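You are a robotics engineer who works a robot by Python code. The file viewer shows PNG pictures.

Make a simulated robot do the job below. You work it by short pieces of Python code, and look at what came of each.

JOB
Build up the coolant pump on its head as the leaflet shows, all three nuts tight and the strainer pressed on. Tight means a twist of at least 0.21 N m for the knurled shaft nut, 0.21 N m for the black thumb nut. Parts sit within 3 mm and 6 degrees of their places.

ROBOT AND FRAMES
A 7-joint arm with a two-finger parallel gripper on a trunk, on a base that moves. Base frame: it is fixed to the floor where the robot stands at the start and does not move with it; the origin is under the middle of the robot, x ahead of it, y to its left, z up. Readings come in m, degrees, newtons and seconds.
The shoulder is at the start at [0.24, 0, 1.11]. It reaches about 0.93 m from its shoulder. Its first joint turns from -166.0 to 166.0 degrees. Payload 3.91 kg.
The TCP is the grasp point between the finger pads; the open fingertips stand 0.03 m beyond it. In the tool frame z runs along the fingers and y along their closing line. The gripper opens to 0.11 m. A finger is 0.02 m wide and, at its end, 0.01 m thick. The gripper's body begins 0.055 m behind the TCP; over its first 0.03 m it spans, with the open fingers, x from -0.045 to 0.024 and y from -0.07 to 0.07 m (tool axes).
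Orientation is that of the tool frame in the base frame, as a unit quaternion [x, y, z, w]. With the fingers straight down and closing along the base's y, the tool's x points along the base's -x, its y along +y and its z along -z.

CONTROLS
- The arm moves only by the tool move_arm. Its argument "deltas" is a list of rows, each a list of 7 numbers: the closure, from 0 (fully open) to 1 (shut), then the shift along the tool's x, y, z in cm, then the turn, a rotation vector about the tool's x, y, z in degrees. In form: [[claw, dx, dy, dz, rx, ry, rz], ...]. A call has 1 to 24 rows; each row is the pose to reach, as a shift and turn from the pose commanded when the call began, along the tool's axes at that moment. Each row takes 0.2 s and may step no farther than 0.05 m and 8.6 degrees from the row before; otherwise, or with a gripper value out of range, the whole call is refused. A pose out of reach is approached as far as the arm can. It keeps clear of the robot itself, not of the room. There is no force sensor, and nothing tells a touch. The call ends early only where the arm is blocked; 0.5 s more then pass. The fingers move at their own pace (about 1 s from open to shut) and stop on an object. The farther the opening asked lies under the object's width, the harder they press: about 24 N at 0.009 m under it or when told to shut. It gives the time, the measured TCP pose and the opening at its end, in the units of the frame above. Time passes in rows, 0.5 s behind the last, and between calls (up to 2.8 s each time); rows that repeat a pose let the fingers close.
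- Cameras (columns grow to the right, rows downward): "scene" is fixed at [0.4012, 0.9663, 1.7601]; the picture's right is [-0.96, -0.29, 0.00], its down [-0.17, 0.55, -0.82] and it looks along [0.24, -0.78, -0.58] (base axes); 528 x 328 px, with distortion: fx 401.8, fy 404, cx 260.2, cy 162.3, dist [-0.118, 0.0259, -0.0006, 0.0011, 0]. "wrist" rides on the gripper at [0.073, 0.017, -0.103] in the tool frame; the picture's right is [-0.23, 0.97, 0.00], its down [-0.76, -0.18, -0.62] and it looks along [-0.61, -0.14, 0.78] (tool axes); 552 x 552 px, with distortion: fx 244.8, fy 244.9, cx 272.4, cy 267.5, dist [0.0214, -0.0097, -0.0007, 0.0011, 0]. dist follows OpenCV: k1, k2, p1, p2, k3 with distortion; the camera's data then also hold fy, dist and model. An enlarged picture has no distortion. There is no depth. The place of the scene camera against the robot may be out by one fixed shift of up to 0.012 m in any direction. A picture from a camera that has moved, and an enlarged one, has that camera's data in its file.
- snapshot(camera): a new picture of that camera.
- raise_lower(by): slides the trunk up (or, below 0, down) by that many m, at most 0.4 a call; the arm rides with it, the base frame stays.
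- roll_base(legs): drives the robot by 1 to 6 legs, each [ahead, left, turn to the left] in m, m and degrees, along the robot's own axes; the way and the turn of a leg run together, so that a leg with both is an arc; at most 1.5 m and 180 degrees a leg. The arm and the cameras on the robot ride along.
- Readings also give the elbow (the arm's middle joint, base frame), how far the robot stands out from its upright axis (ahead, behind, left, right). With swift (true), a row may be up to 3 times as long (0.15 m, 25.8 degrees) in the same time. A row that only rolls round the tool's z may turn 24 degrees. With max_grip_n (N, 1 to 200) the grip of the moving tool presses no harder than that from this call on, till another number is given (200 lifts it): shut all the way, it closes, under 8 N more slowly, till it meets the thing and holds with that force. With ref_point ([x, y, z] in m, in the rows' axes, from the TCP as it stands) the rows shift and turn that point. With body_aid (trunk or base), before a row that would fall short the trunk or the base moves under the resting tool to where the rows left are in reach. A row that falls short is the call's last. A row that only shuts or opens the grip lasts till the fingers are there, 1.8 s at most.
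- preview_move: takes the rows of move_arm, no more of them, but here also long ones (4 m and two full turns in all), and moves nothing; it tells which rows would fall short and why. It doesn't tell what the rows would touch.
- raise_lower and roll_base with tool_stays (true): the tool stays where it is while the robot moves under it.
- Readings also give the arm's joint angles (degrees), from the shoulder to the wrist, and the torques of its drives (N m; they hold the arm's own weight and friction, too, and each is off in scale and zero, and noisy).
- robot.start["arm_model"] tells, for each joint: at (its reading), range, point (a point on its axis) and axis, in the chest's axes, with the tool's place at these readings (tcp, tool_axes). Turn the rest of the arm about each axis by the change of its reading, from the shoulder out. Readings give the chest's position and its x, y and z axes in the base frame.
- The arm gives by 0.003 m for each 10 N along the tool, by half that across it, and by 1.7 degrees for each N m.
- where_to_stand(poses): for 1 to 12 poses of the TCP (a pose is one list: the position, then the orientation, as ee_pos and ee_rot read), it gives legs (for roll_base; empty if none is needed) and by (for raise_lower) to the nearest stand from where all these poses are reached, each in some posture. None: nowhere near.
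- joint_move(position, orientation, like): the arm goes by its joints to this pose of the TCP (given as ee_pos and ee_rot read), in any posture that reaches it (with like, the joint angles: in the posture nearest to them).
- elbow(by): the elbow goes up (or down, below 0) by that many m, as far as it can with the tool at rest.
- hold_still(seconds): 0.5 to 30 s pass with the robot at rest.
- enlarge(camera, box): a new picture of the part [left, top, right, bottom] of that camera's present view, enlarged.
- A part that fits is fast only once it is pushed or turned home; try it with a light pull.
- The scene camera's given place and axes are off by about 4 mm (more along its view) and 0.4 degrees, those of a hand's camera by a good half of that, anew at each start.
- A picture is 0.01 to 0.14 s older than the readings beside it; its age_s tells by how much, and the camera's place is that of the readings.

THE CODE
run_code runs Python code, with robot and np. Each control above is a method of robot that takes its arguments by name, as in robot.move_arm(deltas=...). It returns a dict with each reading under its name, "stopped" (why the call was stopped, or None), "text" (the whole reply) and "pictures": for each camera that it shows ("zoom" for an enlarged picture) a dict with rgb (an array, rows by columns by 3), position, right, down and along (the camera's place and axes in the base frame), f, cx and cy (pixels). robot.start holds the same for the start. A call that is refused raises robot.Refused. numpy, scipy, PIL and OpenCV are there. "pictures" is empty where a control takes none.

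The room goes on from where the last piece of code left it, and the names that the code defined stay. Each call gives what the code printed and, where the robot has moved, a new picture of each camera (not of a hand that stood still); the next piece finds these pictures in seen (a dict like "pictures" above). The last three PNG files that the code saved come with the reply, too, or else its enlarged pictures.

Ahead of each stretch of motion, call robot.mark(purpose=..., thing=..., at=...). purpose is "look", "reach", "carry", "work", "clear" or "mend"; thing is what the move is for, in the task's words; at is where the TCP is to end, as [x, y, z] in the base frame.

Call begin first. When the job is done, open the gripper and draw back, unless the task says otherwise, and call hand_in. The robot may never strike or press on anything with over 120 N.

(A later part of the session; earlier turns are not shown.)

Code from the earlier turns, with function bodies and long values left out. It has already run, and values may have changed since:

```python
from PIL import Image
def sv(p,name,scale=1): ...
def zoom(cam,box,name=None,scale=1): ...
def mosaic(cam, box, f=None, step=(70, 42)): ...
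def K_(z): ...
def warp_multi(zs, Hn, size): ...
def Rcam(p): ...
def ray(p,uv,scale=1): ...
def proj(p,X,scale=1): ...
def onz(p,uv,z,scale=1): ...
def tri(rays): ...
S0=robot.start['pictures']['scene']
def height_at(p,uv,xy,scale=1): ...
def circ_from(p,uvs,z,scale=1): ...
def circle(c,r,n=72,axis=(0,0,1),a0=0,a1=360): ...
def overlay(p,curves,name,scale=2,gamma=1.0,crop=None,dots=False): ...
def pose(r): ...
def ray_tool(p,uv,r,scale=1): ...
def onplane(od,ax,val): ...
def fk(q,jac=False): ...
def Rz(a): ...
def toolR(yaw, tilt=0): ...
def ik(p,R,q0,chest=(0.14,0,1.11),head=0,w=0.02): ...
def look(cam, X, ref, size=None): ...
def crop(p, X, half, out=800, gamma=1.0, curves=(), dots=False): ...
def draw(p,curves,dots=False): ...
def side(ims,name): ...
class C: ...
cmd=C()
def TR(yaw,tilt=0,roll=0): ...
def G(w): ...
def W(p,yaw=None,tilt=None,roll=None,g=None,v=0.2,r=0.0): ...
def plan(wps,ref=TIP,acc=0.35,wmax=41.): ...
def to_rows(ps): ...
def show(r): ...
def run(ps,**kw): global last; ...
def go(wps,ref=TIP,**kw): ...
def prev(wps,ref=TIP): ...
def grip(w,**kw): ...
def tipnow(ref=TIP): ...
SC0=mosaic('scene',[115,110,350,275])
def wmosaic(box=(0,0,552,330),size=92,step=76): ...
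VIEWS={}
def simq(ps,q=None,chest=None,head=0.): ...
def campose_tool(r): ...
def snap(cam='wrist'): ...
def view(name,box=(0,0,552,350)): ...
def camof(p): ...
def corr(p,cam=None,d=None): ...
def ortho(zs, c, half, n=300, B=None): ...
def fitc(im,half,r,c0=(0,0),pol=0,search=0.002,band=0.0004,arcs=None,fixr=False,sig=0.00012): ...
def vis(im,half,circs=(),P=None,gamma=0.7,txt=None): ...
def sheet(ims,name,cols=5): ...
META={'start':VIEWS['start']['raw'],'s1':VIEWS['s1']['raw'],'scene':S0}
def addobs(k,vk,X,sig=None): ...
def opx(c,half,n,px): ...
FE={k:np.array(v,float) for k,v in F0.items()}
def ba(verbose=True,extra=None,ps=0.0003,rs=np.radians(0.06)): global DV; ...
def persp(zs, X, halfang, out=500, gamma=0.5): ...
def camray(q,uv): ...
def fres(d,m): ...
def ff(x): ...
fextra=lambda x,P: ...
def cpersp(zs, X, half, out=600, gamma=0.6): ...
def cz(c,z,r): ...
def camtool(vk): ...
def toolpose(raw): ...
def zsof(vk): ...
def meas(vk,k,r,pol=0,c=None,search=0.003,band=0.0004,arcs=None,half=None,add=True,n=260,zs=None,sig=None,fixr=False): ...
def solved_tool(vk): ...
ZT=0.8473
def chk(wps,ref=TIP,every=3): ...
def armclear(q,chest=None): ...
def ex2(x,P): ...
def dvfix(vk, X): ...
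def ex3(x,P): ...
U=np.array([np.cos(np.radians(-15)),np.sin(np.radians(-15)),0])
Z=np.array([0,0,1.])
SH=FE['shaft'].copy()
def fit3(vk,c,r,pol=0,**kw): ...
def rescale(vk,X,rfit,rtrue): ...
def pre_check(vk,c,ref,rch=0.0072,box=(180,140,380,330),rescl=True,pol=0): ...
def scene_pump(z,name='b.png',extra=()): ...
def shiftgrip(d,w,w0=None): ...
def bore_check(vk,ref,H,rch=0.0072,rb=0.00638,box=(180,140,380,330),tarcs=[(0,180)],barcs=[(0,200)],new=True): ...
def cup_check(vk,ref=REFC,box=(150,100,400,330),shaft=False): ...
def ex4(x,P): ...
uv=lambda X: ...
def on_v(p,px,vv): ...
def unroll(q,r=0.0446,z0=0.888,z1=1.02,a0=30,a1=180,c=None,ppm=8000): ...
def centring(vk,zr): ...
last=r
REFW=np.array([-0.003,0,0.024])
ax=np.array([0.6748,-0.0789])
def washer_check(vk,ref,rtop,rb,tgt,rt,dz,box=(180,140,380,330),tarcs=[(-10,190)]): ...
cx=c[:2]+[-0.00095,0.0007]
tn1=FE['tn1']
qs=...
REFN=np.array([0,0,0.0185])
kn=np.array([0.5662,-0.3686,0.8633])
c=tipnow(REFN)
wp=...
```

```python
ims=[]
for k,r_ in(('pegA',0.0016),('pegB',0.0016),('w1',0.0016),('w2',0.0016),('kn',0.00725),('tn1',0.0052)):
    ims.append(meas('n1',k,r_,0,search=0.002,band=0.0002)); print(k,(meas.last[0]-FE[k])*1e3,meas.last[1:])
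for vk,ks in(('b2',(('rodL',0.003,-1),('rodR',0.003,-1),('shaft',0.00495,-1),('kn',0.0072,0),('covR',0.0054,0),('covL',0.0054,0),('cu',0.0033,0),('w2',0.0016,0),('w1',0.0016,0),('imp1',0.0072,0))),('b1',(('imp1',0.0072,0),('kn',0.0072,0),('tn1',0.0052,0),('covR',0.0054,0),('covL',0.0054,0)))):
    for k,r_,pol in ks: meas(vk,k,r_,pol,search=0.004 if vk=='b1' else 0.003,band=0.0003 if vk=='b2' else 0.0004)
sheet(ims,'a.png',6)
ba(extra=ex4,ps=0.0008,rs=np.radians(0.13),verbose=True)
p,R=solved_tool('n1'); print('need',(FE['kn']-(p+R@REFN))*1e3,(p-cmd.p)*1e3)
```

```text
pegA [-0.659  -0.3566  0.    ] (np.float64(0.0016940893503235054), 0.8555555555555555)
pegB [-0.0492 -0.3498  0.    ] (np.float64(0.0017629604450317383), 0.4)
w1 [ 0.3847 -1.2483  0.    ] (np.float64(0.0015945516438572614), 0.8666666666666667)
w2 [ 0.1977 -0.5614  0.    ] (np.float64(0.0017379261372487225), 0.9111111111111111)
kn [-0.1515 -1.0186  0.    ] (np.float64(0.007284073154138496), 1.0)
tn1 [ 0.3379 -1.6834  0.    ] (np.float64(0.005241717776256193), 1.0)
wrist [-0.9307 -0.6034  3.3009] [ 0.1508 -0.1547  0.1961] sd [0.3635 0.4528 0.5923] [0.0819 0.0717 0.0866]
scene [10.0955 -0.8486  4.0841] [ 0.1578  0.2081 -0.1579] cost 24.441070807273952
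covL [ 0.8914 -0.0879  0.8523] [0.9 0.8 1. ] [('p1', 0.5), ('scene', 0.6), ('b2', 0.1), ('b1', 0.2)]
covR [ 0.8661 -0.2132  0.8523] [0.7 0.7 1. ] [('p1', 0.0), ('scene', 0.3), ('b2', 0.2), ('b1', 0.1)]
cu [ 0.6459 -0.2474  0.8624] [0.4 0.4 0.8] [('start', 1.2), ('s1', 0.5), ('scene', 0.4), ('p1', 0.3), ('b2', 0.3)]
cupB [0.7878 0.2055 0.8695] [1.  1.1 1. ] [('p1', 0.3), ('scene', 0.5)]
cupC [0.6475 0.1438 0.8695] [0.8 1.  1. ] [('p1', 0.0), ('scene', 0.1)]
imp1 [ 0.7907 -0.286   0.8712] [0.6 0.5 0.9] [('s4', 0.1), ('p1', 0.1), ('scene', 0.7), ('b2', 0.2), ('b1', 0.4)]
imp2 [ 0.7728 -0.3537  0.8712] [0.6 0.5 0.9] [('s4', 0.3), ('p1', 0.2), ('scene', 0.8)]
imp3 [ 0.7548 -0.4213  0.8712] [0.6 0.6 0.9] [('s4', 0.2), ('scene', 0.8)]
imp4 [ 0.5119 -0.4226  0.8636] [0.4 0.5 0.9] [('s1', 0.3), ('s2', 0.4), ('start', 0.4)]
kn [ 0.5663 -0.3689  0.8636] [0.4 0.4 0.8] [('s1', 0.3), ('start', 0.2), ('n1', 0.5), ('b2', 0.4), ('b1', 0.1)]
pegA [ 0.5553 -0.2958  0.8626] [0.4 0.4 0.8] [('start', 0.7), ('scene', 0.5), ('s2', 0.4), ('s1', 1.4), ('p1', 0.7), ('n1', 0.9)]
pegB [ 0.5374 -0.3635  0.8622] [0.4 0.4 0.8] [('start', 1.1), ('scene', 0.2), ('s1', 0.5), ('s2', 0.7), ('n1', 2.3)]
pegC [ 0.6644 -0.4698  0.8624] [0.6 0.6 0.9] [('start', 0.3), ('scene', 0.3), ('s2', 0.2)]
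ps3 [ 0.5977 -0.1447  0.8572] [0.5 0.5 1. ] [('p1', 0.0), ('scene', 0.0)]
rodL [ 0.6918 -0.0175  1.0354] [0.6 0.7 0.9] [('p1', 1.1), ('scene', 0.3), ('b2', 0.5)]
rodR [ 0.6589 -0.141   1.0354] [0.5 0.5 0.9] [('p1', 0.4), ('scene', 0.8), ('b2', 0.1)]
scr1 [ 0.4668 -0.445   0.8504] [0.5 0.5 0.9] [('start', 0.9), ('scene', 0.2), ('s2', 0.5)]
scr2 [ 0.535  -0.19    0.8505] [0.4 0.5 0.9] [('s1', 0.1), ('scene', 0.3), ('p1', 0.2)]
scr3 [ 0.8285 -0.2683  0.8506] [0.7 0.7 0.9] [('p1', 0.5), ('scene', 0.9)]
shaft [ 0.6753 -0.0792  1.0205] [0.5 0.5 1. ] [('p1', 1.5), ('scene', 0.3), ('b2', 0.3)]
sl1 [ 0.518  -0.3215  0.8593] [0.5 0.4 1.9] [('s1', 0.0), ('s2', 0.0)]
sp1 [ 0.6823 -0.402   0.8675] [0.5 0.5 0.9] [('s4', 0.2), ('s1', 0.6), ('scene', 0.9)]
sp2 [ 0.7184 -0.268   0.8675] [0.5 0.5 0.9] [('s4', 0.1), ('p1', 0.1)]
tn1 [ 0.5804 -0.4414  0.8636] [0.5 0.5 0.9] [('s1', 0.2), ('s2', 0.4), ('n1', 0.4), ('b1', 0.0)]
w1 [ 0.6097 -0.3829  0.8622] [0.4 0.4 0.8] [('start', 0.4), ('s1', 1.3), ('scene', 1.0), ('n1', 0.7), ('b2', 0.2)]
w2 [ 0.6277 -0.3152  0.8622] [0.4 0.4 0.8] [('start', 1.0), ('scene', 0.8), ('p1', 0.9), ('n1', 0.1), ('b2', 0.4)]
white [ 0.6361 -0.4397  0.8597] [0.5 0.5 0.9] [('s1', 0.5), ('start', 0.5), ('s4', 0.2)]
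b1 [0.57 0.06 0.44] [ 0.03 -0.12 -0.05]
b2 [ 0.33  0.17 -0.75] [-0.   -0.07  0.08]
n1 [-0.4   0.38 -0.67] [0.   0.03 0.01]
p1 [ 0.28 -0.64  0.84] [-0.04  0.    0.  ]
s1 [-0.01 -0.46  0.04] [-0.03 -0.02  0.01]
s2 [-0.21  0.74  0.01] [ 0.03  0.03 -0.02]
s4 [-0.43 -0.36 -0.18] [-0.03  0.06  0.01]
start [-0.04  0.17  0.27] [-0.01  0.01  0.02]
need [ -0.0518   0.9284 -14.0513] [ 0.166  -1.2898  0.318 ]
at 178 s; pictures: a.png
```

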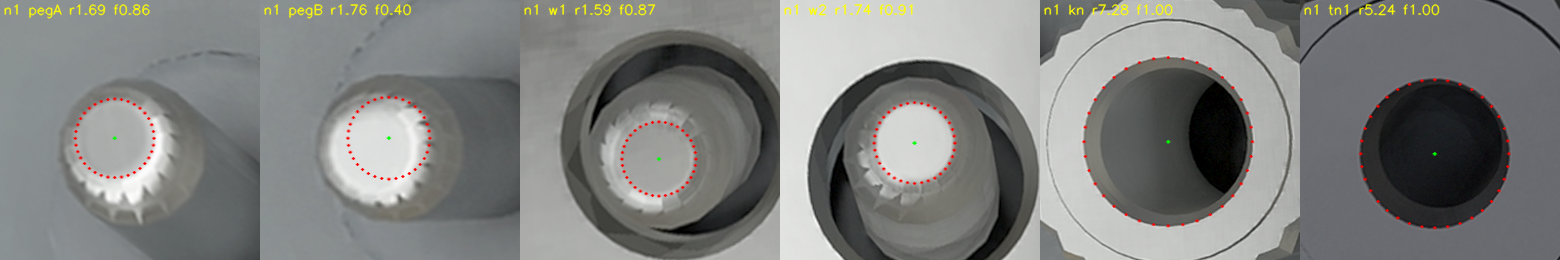

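```python
SH=FE['shaft'].copy()
go([W(tipnow(REFN)+[-0.00005,0.0009,-0.0140],v=0.05,g=G(0.040))],REFN)
grip(0.016)
c=tipnow(REFN); ax=np.array([0.6750,-0.0786])
for yw in(450,):
    wp=[W(c+[0,0,0.05],v=0.15,r=0.025),W([0.635,-0.20,1.07],yaw=420,r=0.05),W([*ax,1.072],yaw=yw,r=0.008),W([*ax,1.0605],v=0.08)]
    chk(wp,REFN)
```

```text
t 178.8 tcp [ 0.5672 -0.3664  0.8822] err mm [1.  1.3 0.4] deg [ 0.1   0.13 -0.05] open 0.0404 stopped None
   q [-9.5, 93.9, 104.7, 112.5, 91.9, 75.0, -120.8] elbow [0.6093, -0.0239, 1.1824] chest z 1.1661 tau [-0.38, 15.33, -10.1, -0.39, 0.03, -0.14, -0.16]
t 179.4 tcp [ 0.5665 -0.3685  0.8817] err mm [ 0.3 -0.8 -0.1] deg [ 0.1   0.13 -0.05] open 0.0271 stopped None
   q [-9.4, 93.9, 104.7, 112.6, 92.0, 75.0, -121.0] elbow [0.6093, -0.0239, 1.1824] chest z 1.1661 tau [-0.02, 15.07, -10.0, -0.6, -0.07, -0.16, -0.12]
0 [ 0.566 -0.368  0.889] [ -10.   94.  104.  113.   91.   75. -121.] [ 0.61  -0.021  1.185] clear 0.133
3 [ 0.581 -0.33   0.967] [ -18.  101.   96.  117.   83.   80. -126.] [0.598 0.026 1.23 ] clear 0.180
6 [ 0.616 -0.247  1.045] [ -33.  107.   87.  119.   73.   85. -134.] [0.558 0.109 1.274] clear 0.229
9 [ 0.651 -0.153  1.089] [ -48.  111.   82.  118.   68.   87. -143.] [0.502 0.177 1.297] clear 0.260
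12 [ 0.675 -0.079  1.086] [ -57.  111.   83.  115.   69.   87. -149.] [0.463 0.214 1.297] clear 0.262
13 [ 0.675 -0.079  1.079] [ -57.  110.   84.  116.   69.   86. -150.] [0.464 0.215 1.294] clear 0.255
14 rows: every row is in reach
at 179 s; pictures: scene, wrist
```

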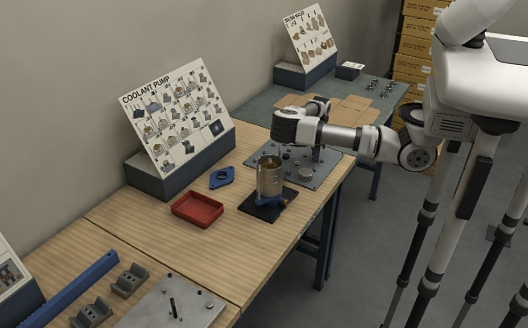

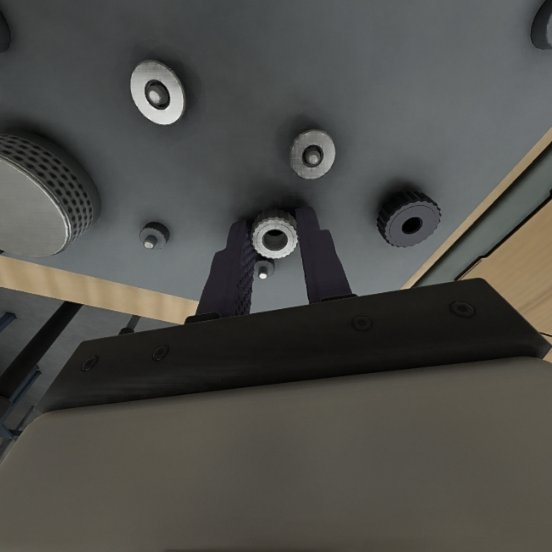

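```python
v=view('n2',(180,140,380,330)); META['n2']=v['raw']
robot.mark(purpose='carry',thing='knurled shaft nut',at=[*SH[:2],1.052])
go(wp,REFN)
v=view('p21'); META['p21']=v['raw']; p,R=toolpose(v['raw'])
ims=[]
for k,r_,pol in(('rodL',0.003,0),('rodR',0.003,0),('shaft',0.00495,0)):
    try: ims.append(meas('p21',k,r_,pol,add=False,search=0.003,band=0.0002,n=350)); print(k,(meas.last[0]-FE[k])*1e3,meas.last[1:])
    except Exception as e: print(k,'not seen')
X,rr,f_,im=fit3('p21',p+R@REFN,0.00725,0,n=350,band=0.0002); ims.append(im); print('nut',X,rr,f_,R.T@(X-p),R.T@(rescale('p21',X,rr,0.00725)-p))
side(ims,'a.png')
scene_pump(1.02,'b.png',extra=[cz(SH,1.0063,0.014)]);
```

```text
t 182.6 tcp [ 0.6755 -0.0792  1.0788] err mm [ 0.5 -0.6 -0.2] deg [0.41 0.08 0.16] open 0.0269 stopped None
   q [-56.5, 110.0, 83.8, 115.7, 69.5, 87.1, -149.9] elbow [0.4647, 0.214, 1.2919] chest z 1.1644 tau [-0.72, 12.94, -9.78, -3.15, 0.05, -0.23, -0.12]
rodL [0.1098 0.7206 0.    ] (np.float64(0.003011373550677665), 1.0)
rodR [-0.0129  0.3095  0.    ] (np.float64(0.0030197058330989368), 0.9)
shaft [0.1209 0.542  0.    ] (np.float64(0.004989910664118709), 0.5444444444444444)
nut [ 0.6761 -0.0789  1.0604] 0.007227665321355657 1.0 [-0.0006  0.0001  0.0185] [-0.0009  0.      0.0189]
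at 183 s; pictures: scene, wrist, a.png, b.png
```

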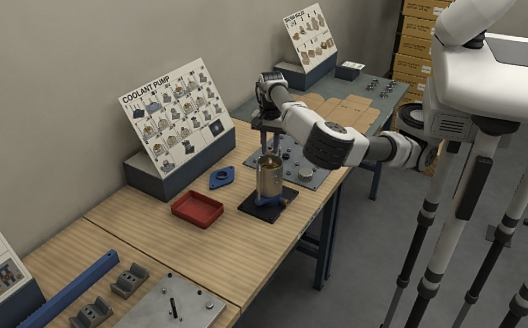

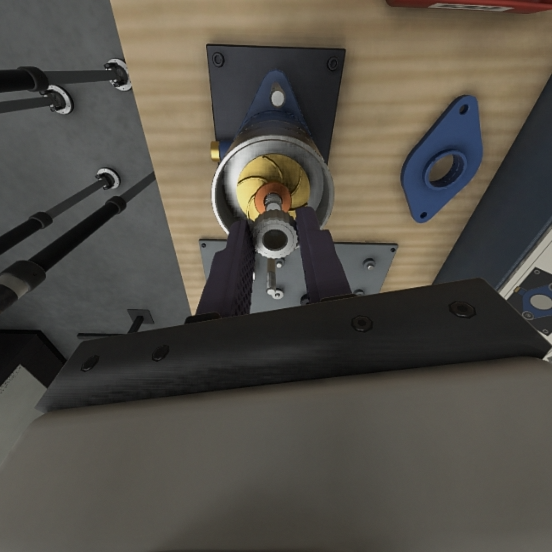

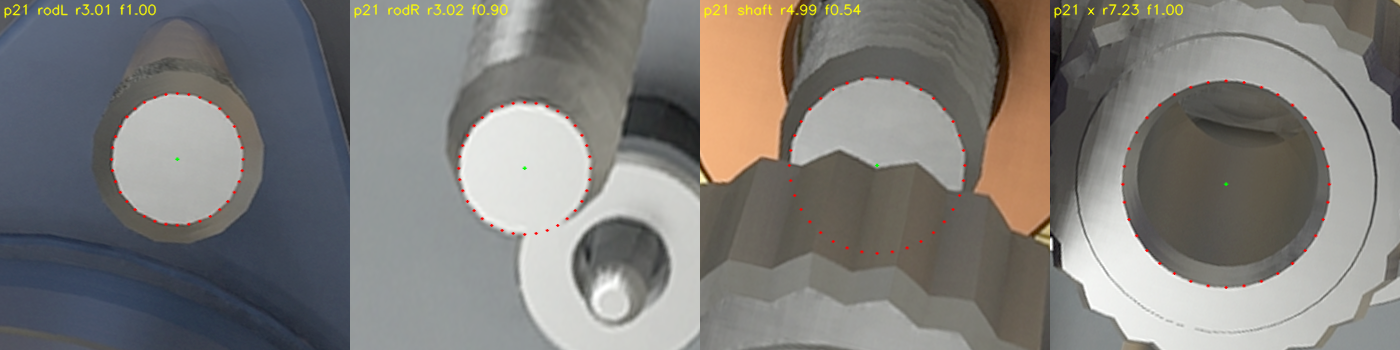

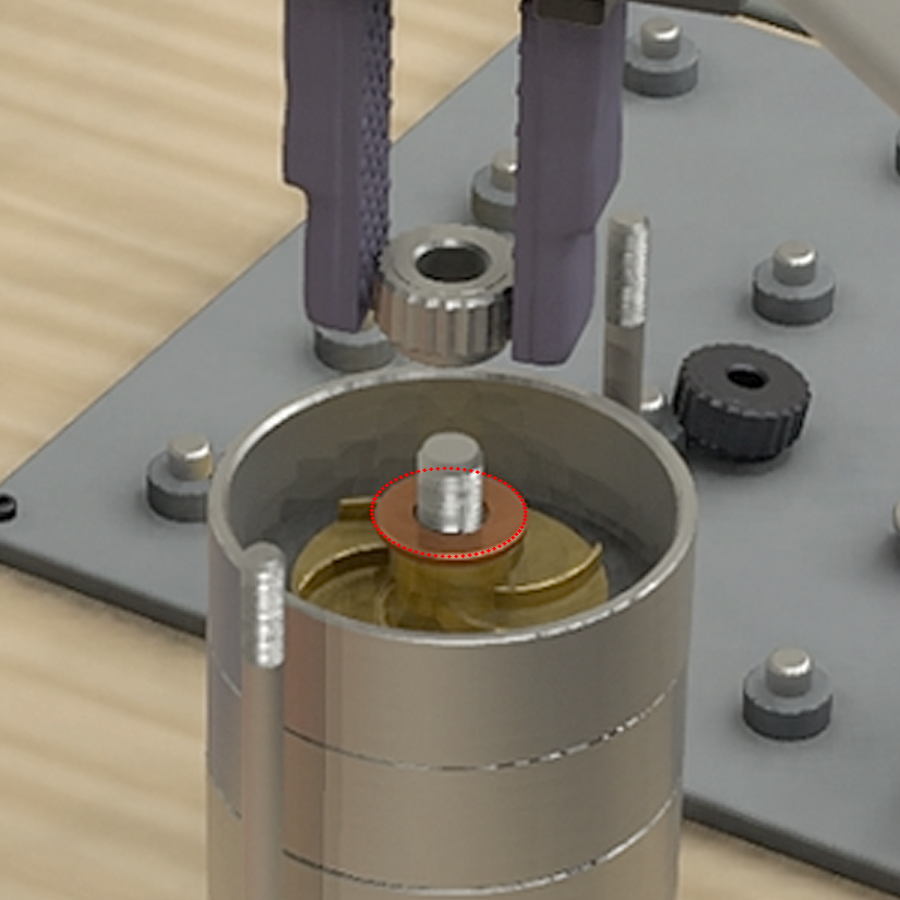

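```python
def pnp(vk,feats):
    # feats: list of (true point, measured point in the view's own frame); returns the shift of the camera (true - given)
    cam=corr(META[vk])['position']; A=np.zeros((3,3));b=np.zeros(3)
    for Xt_,Xm in feats:
        d=(Xm-cam)/np.linalg.norm(Xm-cam); M=np.eye(3)-np.outer(d,d); A+=M; b+=M@(Xt_-cam)
    A+=np.eye(3)*(0.1/0.8)**2
    return np.linalg.solve(A,b)
def rods_shift(vk,ks=(('rodL',0.003),('rodR',0.003),('shaft',0.00497)),minf=0.45,name='a.png',more=()):
    fs=[];ims=[]
    for k,r_ in ks:
        try:
            im=meas(vk,k,r_,0,add=False,search=0.003,band=0.0002,n=300); X,rr,f_=meas.last; ims.append(im)
            if f_>minf and abs(rr-r_)<0.00012: fs.append((FE[k],X)); print(k,np.round((X-FE[k])*1e3,2),round(rr*1e3,2),round(f_,2))
        except Exception as e: pass
    if ims: side(ims+list(more),name)
    return pnp(vk,fs)
def force(r,r0):
    q=np.array(r['joint angles']); J=fk(q,True)[3]; dt=np.array(r['joint torques'])-np.array(r0['joint torques'])
    w=1/np.array([0.35,0.4,0.35,0.35,0.07,0.08,0.035])
    A=np.vstack([J.T*w[:,None],np.diag([0,0,0,1/0.15,1/0.15,0])]); s=np.linalg.lstsq(A,np.r_[dt*w,np.zeros(6)],rcond=None)[0]
    print('   hand pushes with F',np.round(s[:3],1),'tau7',round(dt[6],2)); return s
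sh=rods_shift('p21'); Xn=X+sh; print(sh*1e3,'nut - shaft',(Xn-SH)*1e3)
r0=last; NUT=R.T@(X-p); NUT[2]=0.0186
c=tipnow(NUT); cx=c[:2]+(SH-Xn)[:2]; dz0=Xn[2]-c[2]
go([W([*cx,1.045-dz0],v=0.04),W([*cx,1.0325-dz0],v=0.02)],NUT); force(last,r0)
scene_pump(1.02,'b.png',extra=[cz(SH,1.0325,0.014)]);
```

```text
rodL [0.11 0.72 0.  ] 3.01 1.0
rodR [-0.02  0.31  0.  ] 3.02 0.9
shaft [0.13 0.54 0.  ] 4.99 0.56
[-0.1214 -0.7331 -0.4366] nut - shaft [ 0.7026 -0.4864 39.4767]
t 184.1 tcp [ 0.6741 -0.0779  1.0523] err mm [-0.2  0.2  0.8] deg [ 0.32 -0.    0.  ] open 0.0269 stopped None
   q [-56.2, 108.5, 86.8, 117.2, 72.3, 84.6, -150.7] elbow [0.4695, 0.2174, 1.283] chest z 1.1644 tau [-0.9, 13.35, -9.88, -2.9, 0.09, -0.24, -0.19]
   hand pushes with F [-0.2  0.   0.4] tau7 -0.07
at 184 s; pictures: scene, wrist, a.png, b.png
```

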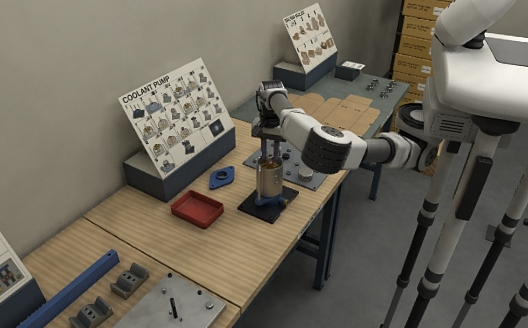

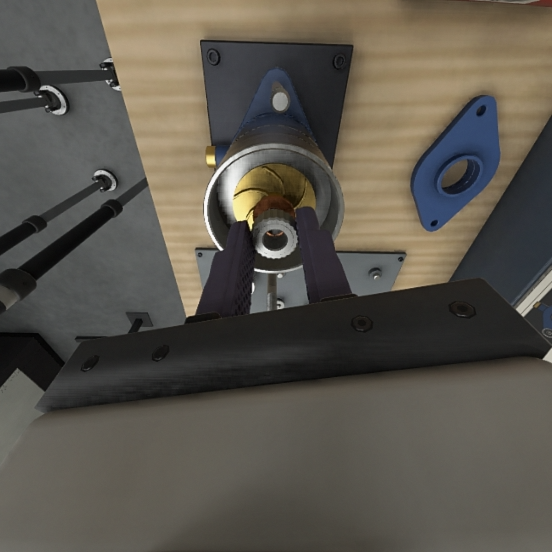

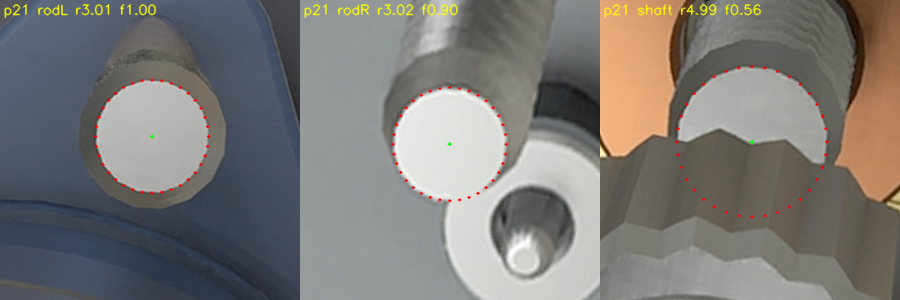

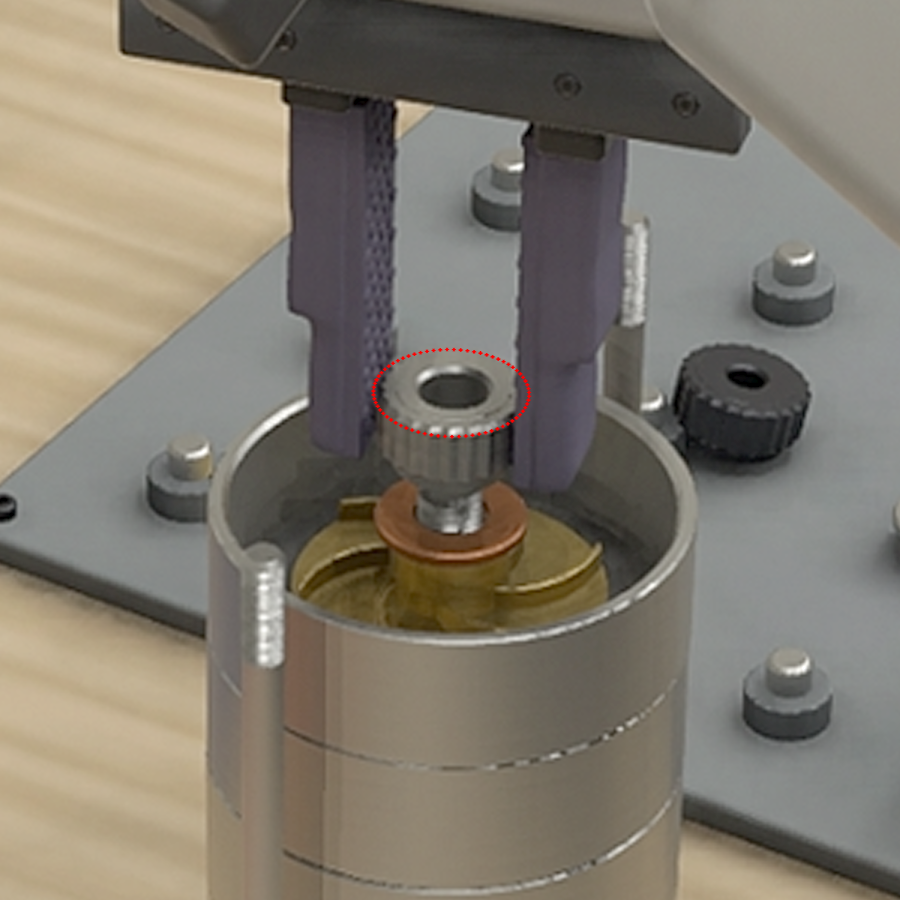

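```python
go([W(tipnow(NUT)-0.003*Z,v=0.015)],NUT); force(last,r0)
def nut_now(vk,rch=0.00723,ref=None,ks=(('rodL',0.003),('rodR',0.003)),tgt=None):
    v=view(vk); META[vk]=v['raw']; p,R=toolpose(v['raw']); ref=NUT if ref is None else ref
    X,rr,f_,im=fit3(vk,p+R@ref,rch,0,n=300,band=0.0002); X=rescale(vk,X,rr,rch)
    sh=rods_shift(vk,ks,more=[im]); tgt=SH if tgt is None else tgt
    print('nut top',X+sh,'off axis',((X+sh-tgt)*1e3)[:2],'in tool',R.T@(X-p)*1e3,'tool axis off',((p+R@[0,0,ref[2]]+sh-tgt)*1e3)[:2],'tcp z',(p+sh)[2],f_)
    return X+sh,p+sh,R
nut_now('p22');
```

```text
t 184.8 tcp [ 0.6743 -0.078   1.0499] err mm [0.  0.1 1.4] deg [ 0.32 -0.    0.  ] open 0.0269 stopped None
   q [-56.2, 108.3, 87.1, 117.3, 72.6, 84.4, -150.7] elbow [0.4682, 0.2152, 1.2813] chest z 1.1644 tau [0.13, 12.96, -9.47, -3.05, 0.1, -0.25, -0.17]
   hand pushes with F [ 0.3 -1.  -1. ] tau7 -0.05
rodL [-0.02 -0.15  0.  ] 2.98 1.0
rodR [ 2.98 -1.09  0.  ] 2.95 0.6
nut top [ 0.6738 -0.0797  1.0294] off axis [-1.5179 -0.5367] in tool [-0.6042  0.0813 18.4318] tool axis off [-1.5982  0.0684] tcp z 1.0478791984296956 1.0
at 185 s; pictures: scene, wrist, a.png
```

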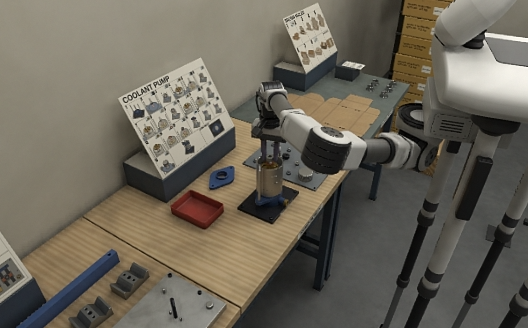

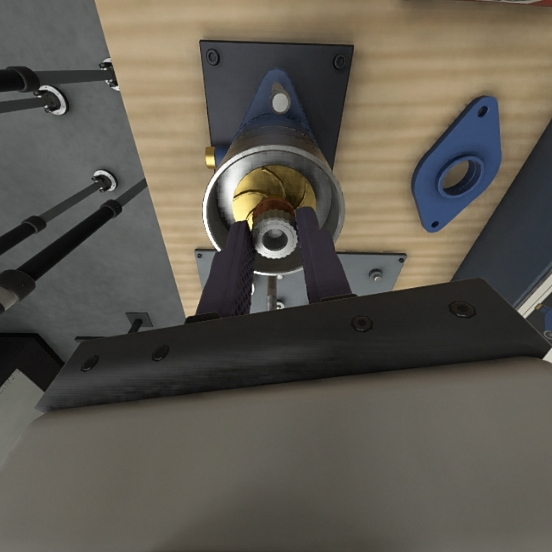

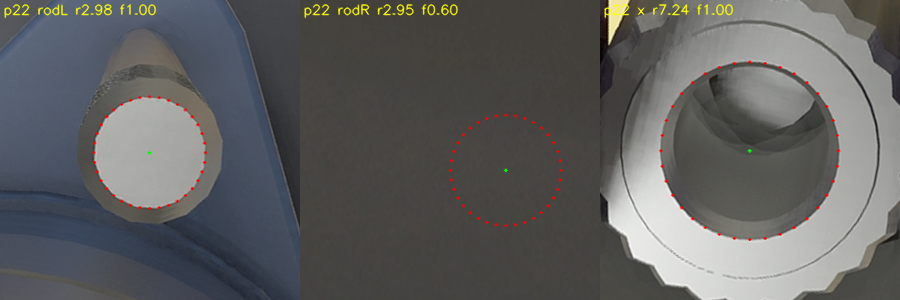

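```python
def scene_nut(c,z,r=0.014,name='b.png',extra=(),half=45):
    u,vv=proj(corr(S0,'scene'),[*c[:2],z])[0]
    zz=zoom('scene',[int(u-44),int(vv-27),int(u+44),int(vv+27)]); q=corr(zz); cq=crop(q,[*c[:2],z-0.005],half,800,0.7)
    Image.fromarray(draw(cq,[cz(c,z,r)]+list(extra),True)).save(name); return zz
zn0=scene_nut(SH,1.0295,0.00723,extra=[cz(SH,1.0063,0.014),cz(SH,1.0135,0.0105)])
```

```text
at 185 s; pictures: b.png
```

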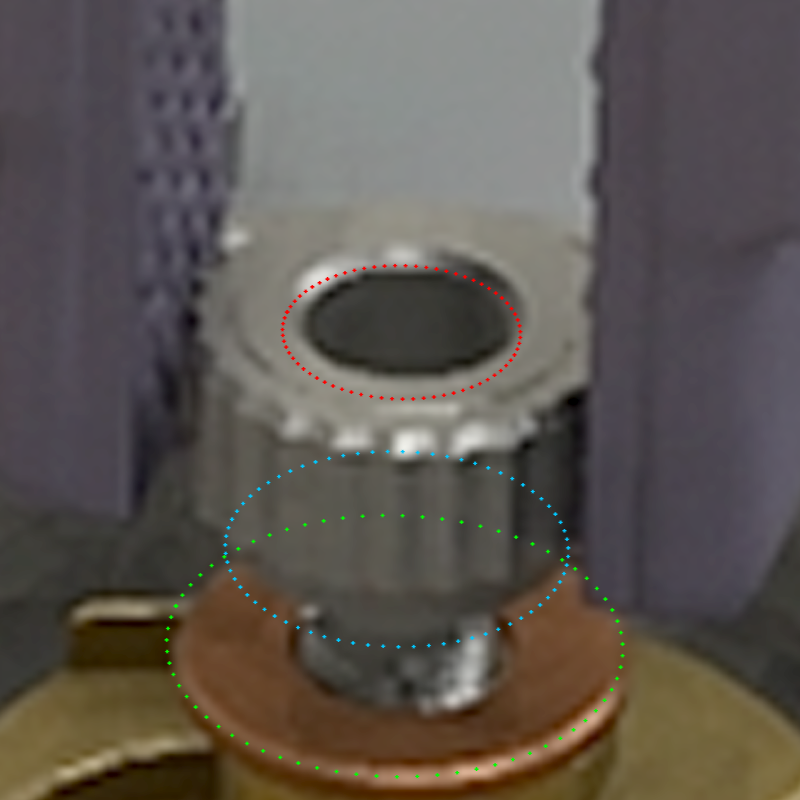

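```python
def turn_rows(dyaw,dz,ref,g=None,step=21.,dxy=(0,0),g_at=0):
    # smooth turn about the vertical through ref (dyaw<0: clockwise from above), with a feed dz
    n=int(np.ceil(abs(dyaw)/step))+ (2 if abs(dyaw)>45 else 0); w=np.ones(n)
    if abs(dyaw)>45: w[[0,-1]]=0.33; w[[1,-2]]=0.67
    s=np.cumsum(w)/w.sum(); c=tipnow(ref); out=[]
    for i,t in enumerate(s):
        a=(cmd.yaw+dyaw*t,cmd.tilt,cmd.roll); out.append((c+np.array([dxy[0],dxy[1],dz])*t-TR(*a)@ref,a,cmd.g if g is None or i<g_at else g))
    return out
robot.mark(purpose='work',thing='knurled shaft nut',at=[*SH[:2],1.041])
r=run(turn_rows(-300,-0.002,NUT),swift=True); force(last,r0)
zn1=scene_nut(SH,1.0295,0.00723,extra=[cz(SH,1.0063,0.014),cz(SH,1.0135,0.0105)])
```

```text
t 188.6 tcp [ 0.6727 -0.0793  1.0468] err mm [-1.1 -0.8  0.3] deg [-0.05  0.25 -0.13] open 0.0269 stopped None
   q [-54.4, 93.4, 78.2, 117.2, 81.3, 98.9, 146.1] elbow [0.4872, 0.2244, 1.1915] chest z 1.1626 tau [0.07, 13.76, -10.06, -1.75, 0.05, -0.16, -0.22]
   hand pushes with F [-1.6 -1.3  1.1] tau7 -0.1
at 189 s; pictures: scene, wrist, b.png
```

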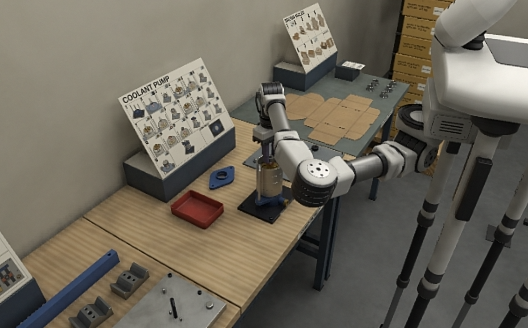

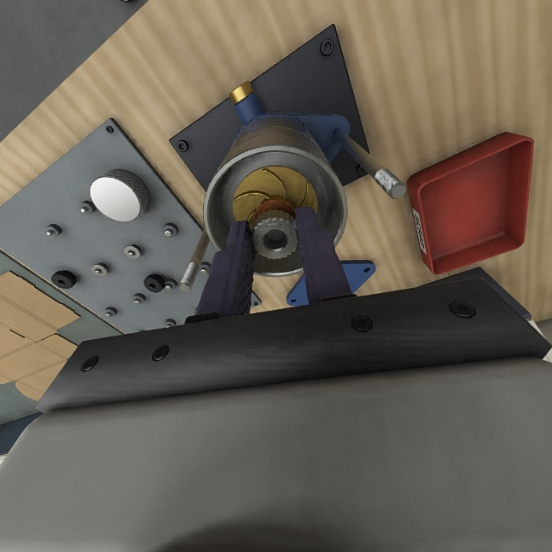

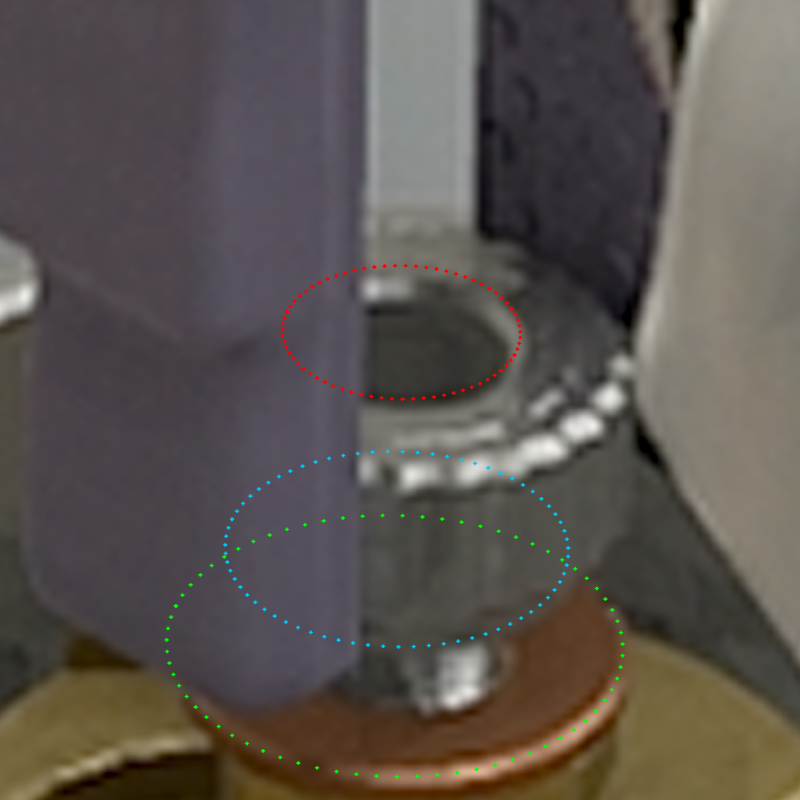

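```python
def rods_shift(vk,ks=(('rodL',0.003),('rodR',0.003),('shaft',0.00497)),minf=0.6,name='a.png',more=()):
    fs=[];ims=[]
    for k,r_ in ks:
        try:
            if ortho(zsof(vk),FE[k],0.006,60).astype(float).mean(2).std()<6: continue
            im=meas(vk,k,r_,0,add=False,search=0.0025,band=0.0002,n=300); X,rr,f_=meas.last; ims.append(im)
            if f_>minf and abs(rr-r_)<0.00012: fs.append((FE[k],X)); print(k,np.round((X-FE[k])*1e3,2),round(rr*1e3,2),round(f_,2))
        except Exception as e: pass
    if ims or more: side(ims+list(more),name)
    return pnp(vk,fs)
nut_now('p23'); nut_now_=None
```

```text
rodL [-0.35  0.41  0.  ] 2.96 0.93
rodR [-0.7   0.61  0.  ] 2.97 0.98
nut top [ 0.6751 -0.0796  1.0287] off axis [-0.1848 -0.4361] in tool [-0.3481  0.1794 17.6151] tool axis off [-0.5777 -0.416 ] tcp z 1.046345526369643 0.9888888888888889
at 189 s; pictures: a.png
```

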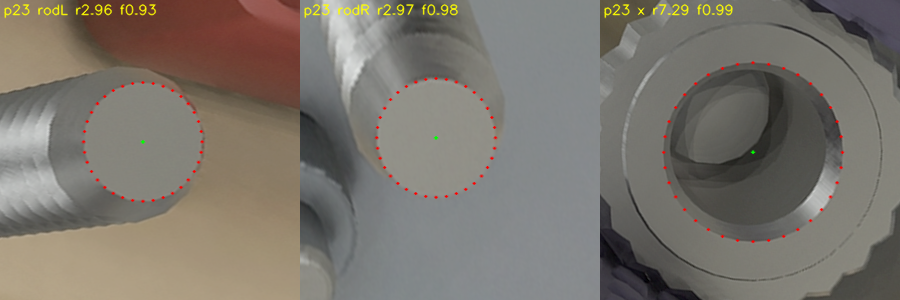

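```python
AXN=tipnow(NUT)[:2]+np.array([0.0002,0.0003]); T0=np.array([0,0,0.0185])
def rewind(wopen,wshut,axis,dz=0.,dy=300,**kw):
    a=(cmd.yaw,cmd.tilt,cmd.roll); c=tipnow(T0)
    rows=[(cmd.p.copy(),a,G(wopen))]+turn_rows(dy,dz,T0,g=G(wopen),dxy=np.array(axis)-c[:2],step=23.5)
    rows.append((rows[-1][0],rows[-1][1],G(wshut)))
    return run(rows,swift=True,**kw)
r=rewind(0.037,0.016,AXN,dz=0.0008,max_grip_n=15); force(last,r0)
zn=scene_nut(SH,1.0287,0.00723,extra=[cz(SH,1.0063,0.014)],name='a.png')
r=run(turn_rows(-300,-0.0025,T0),swift=True); force(last,r0)
zn=scene_nut(SH,1.0262,0.00723,extra=[cz(SH,1.0063,0.014)],name='b.png')
```

```text
t 193.3 tcp [ 0.6748 -0.0784  1.047 ] err mm [ 0.2  0.1 -0.3] deg [-0.08  0.24  0.16] open 0.0273 stopped None
   q [-56.4, 110.0, 88.4, 117.2, 71.2, 82.4, -150.0] elbow [0.4672, 0.213, 1.2895] chest z 1.1654 tau [-0.34, 13.77, -9.52, -3.16, -0.01, -0.15, -0.14]
   hand pushes with F [-0.3 -0.2  0.4] tau7 -0.02
t 197.1 tcp [ 0.6757 -0.0783  1.0459] err mm [1.1 0.2 1.1] deg [-0.08  0.14 -0.02] open 0.0266 stopped None
   q [-54.7, 94.3, 79.7, 117.3, 81.3, 97.0, 146.5] elbow [0.4866, 0.2242, 1.1986] chest z 1.168 tau [-0.2, 12.79, -8.94, -1.54, -0.03, -0.04, -0.16]
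   hand pushes with F [-2.1 -0.7 -2.1] tau7 -0.04
at 197 s; pictures: scene, wrist, a.png, b.png
```

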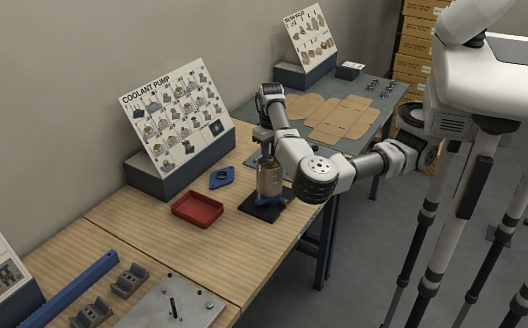

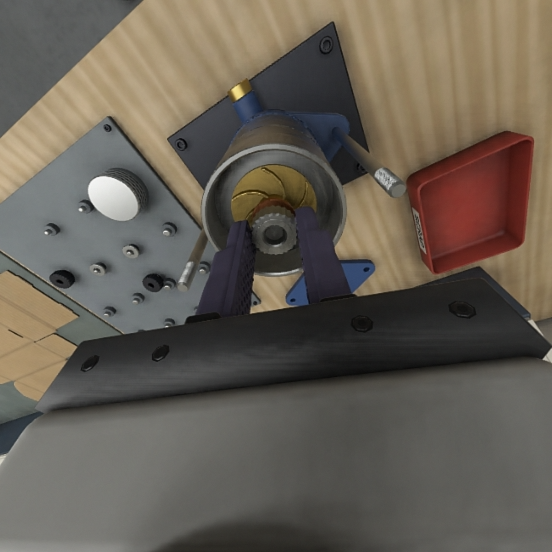

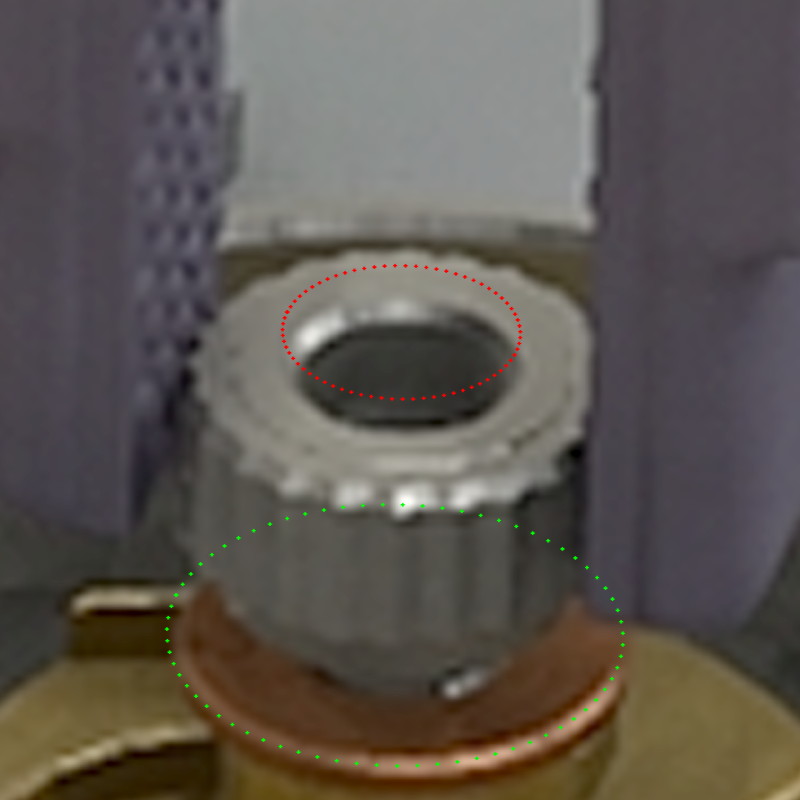

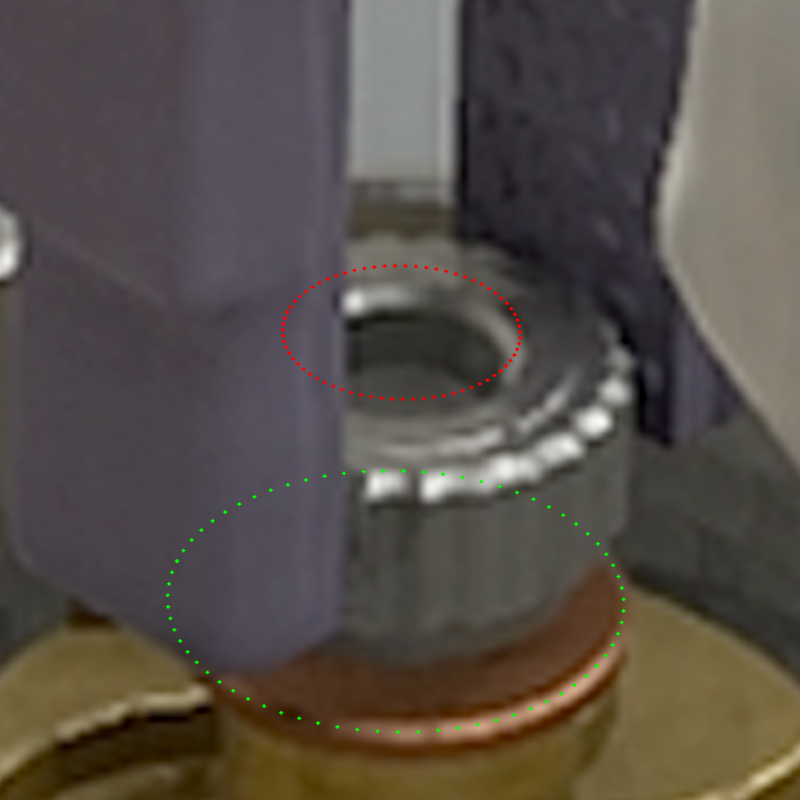

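```python
r=rewind(0.037,0.016,AXN,dz=-0.0012); force(last,r0)
zn=scene_nut(SH,1.0245,0.00723,extra=[cz(SH,1.0063,0.014)],name='a.png')
r=run(turn_rows(-300,-0.0015,T0),swift=True); force(last,r0)
zn=scene_nut(SH,1.0230,0.00723,extra=[cz(SH,1.0063,0.014)],name='b.png')
```

```text
t 201.8 tcp [ 0.6742 -0.0775  1.0426] err mm [-0.4  1.  -1. ] deg [0.   0.   0.32] open 0.0267 stopped None
   q [-56.4, 108.1, 88.0, 117.5, 72.9, 83.4, -150.8] elbow [0.4709, 0.2206, 1.2809] chest z 1.1651 tau [-0.21, 13.79, -9.54, -2.92, 0.07, -0.16, -0.16]
   hand pushes with F [-0.3 -0.5  0.2] tau7 -0.04
t 205.6 tcp [ 0.6748 -0.0798  1.0415] err mm [ 0.2 -1.3 -0.6] deg [ 0.12  0.44 -0.27] open 0.0267 stopped None
   q [-54.5, 93.7, 79.9, 117.4, 81.7, 97.6, 146.4] elbow [0.4871, 0.2255, 1.1966] chest z 1.1679 tau [-0.76, 14.26, -10.47, -3.0, 0.8, -0.09, -0.17]
   hand pushes with F [1.7 0.6 1.8] tau7 -0.05
at 206 s; pictures: scene, wrist, a.png, b.png
```

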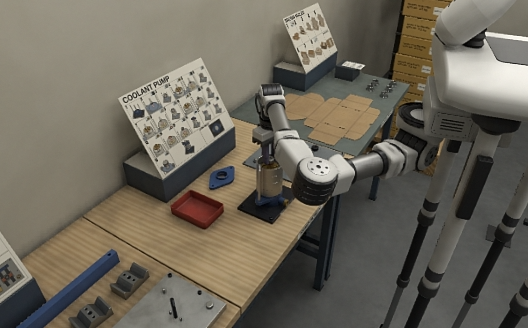

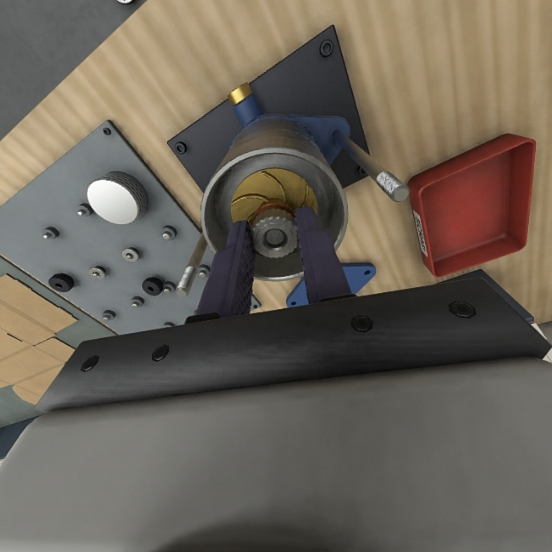

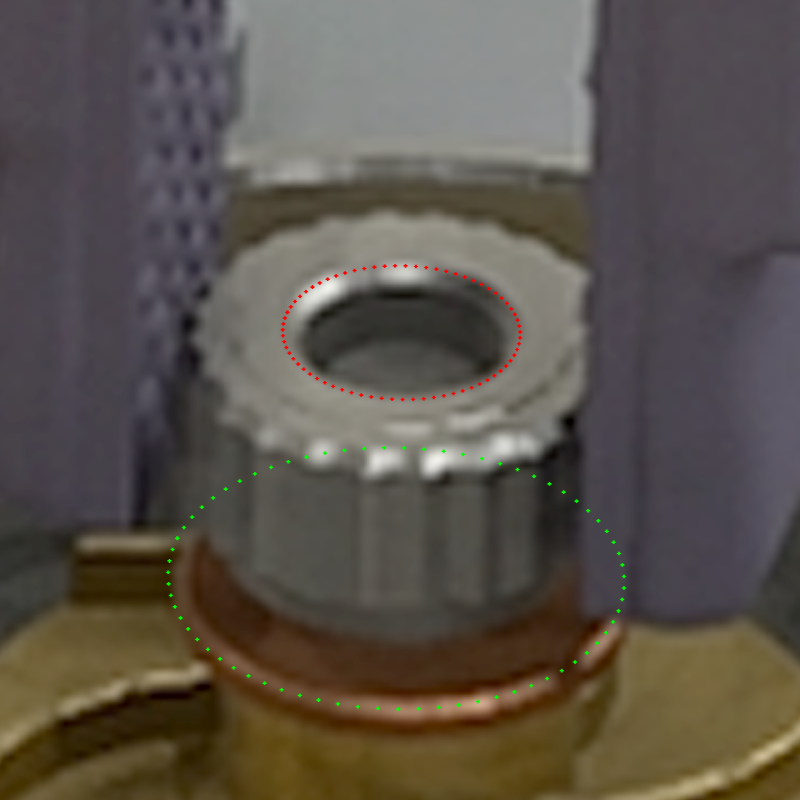

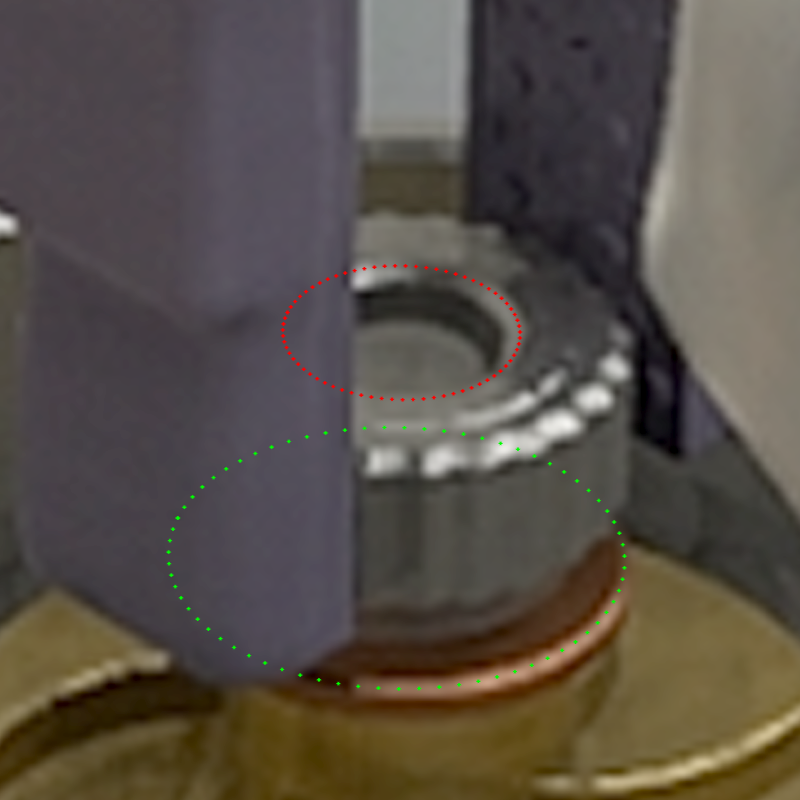

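```python
r=rewind(0.037,0.016,AXN,dz=0.0); force(last,r0)
def tighten(steps,pitch,ref=T0,stop=0.12,base=-0.155):
    tot=0
    for s in steps:
        r=run(turn_rows(-s,-pitch*s/360,ref),swift=True); tot+=s; t=r['joint torques'][6]-base
        print('   turned',tot,'twist',round(t,2),'opening',r['opening'])
        if abs(t)>stop: break
    return t
tighten([190,40,35,35],0.00175)
zn=scene_nut(SH,1.0215,0.00723,extra=[cz(SH,1.0063,0.014)],name='b.png')
```

```text
t 209.9 tcp [ 0.6752 -0.08    1.0412] err mm [ 0.6 -1.5 -0.9] deg [0.   0.16 0.  ] open 0.0267 stopped None
   q [-56.1, 111.7, 90.4, 117.3, 70.6, 80.1, -149.7] elbow [0.4654, 0.2081, 1.3019] chest z 1.166 tau [-0.68, 13.61, -9.48, -3.09, 0.03, -0.26, -0.17]
   hand pushes with F [-0.1 -0.1 -0. ] tau7 -0.05
t 212.7 tcp [ 0.6743 -0.0789  1.04  ] err mm [-0.3 -0.4 -1.2] deg [0.09 0.07 0.02] open 0.0267 stopped None
   q [-54.9, 95.7, 80.6, 117.5, 80.6, 95.8, 36.4] elbow [0.4837, 0.2266, 1.2077] chest z 1.1627 tau [-0.38, 13.71, -10.15, -1.81, 0.13, -0.08, -0.11]
   turned 190 twist 0.04 opening 0.0267
t 213.4 tcp [ 0.6743 -0.0789  1.0398] err mm [-0.3 -0.4 -1.2] deg [ 0.15 -0.07 -0.01] open 0.0267 stopped None
   q [-54.6, 93.7, 79.4, 117.6, 81.9, 97.7, 76.1] elbow [0.4859, 0.2241, 1.1944] chest z 1.1627 tau [-0.28, 13.83, -10.18, -1.68, 0.14, -0.13, -0.16]
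   turned 230 twist -0.01 opening 0.0267
t 214.3 tcp [ 0.6743 -0.0788  1.0396] err mm [-0.3 -0.3 -1.2] deg [ 0.01 -0.23  0.27] open 0.0267 stopped None
   q [-54.8, 93.7, 80.2, 117.8, 82.2, 96.8, 110.9] elbow [0.4856, 0.2249, 1.196] chest z 1.1683 tau [-0.14, 13.76, -10.0, -1.71, -0.01, -0.11, -0.08]
   turned 265 twist 0.07 opening 0.0267
t 215.2 tcp [ 0.6743 -0.0788  1.0395] err mm [-0.3 -0.3 -1.2] deg [-0.17 -0.19 -0.27] open 0.0267 stopped None
   q [-54.6, 92.2, 79.3, 117.8, 83.1, 98.3, 146.1] elbow [0.4886, 0.2279, 1.189] chest z 1.1683 tau [-0.35, 13.68, -10.18, -1.52, -0.09, -0.07, -0.11]
   turned 300 twist 0.04 opening 0.0267
at 215 s; pictures: scene, wrist, b.png
```

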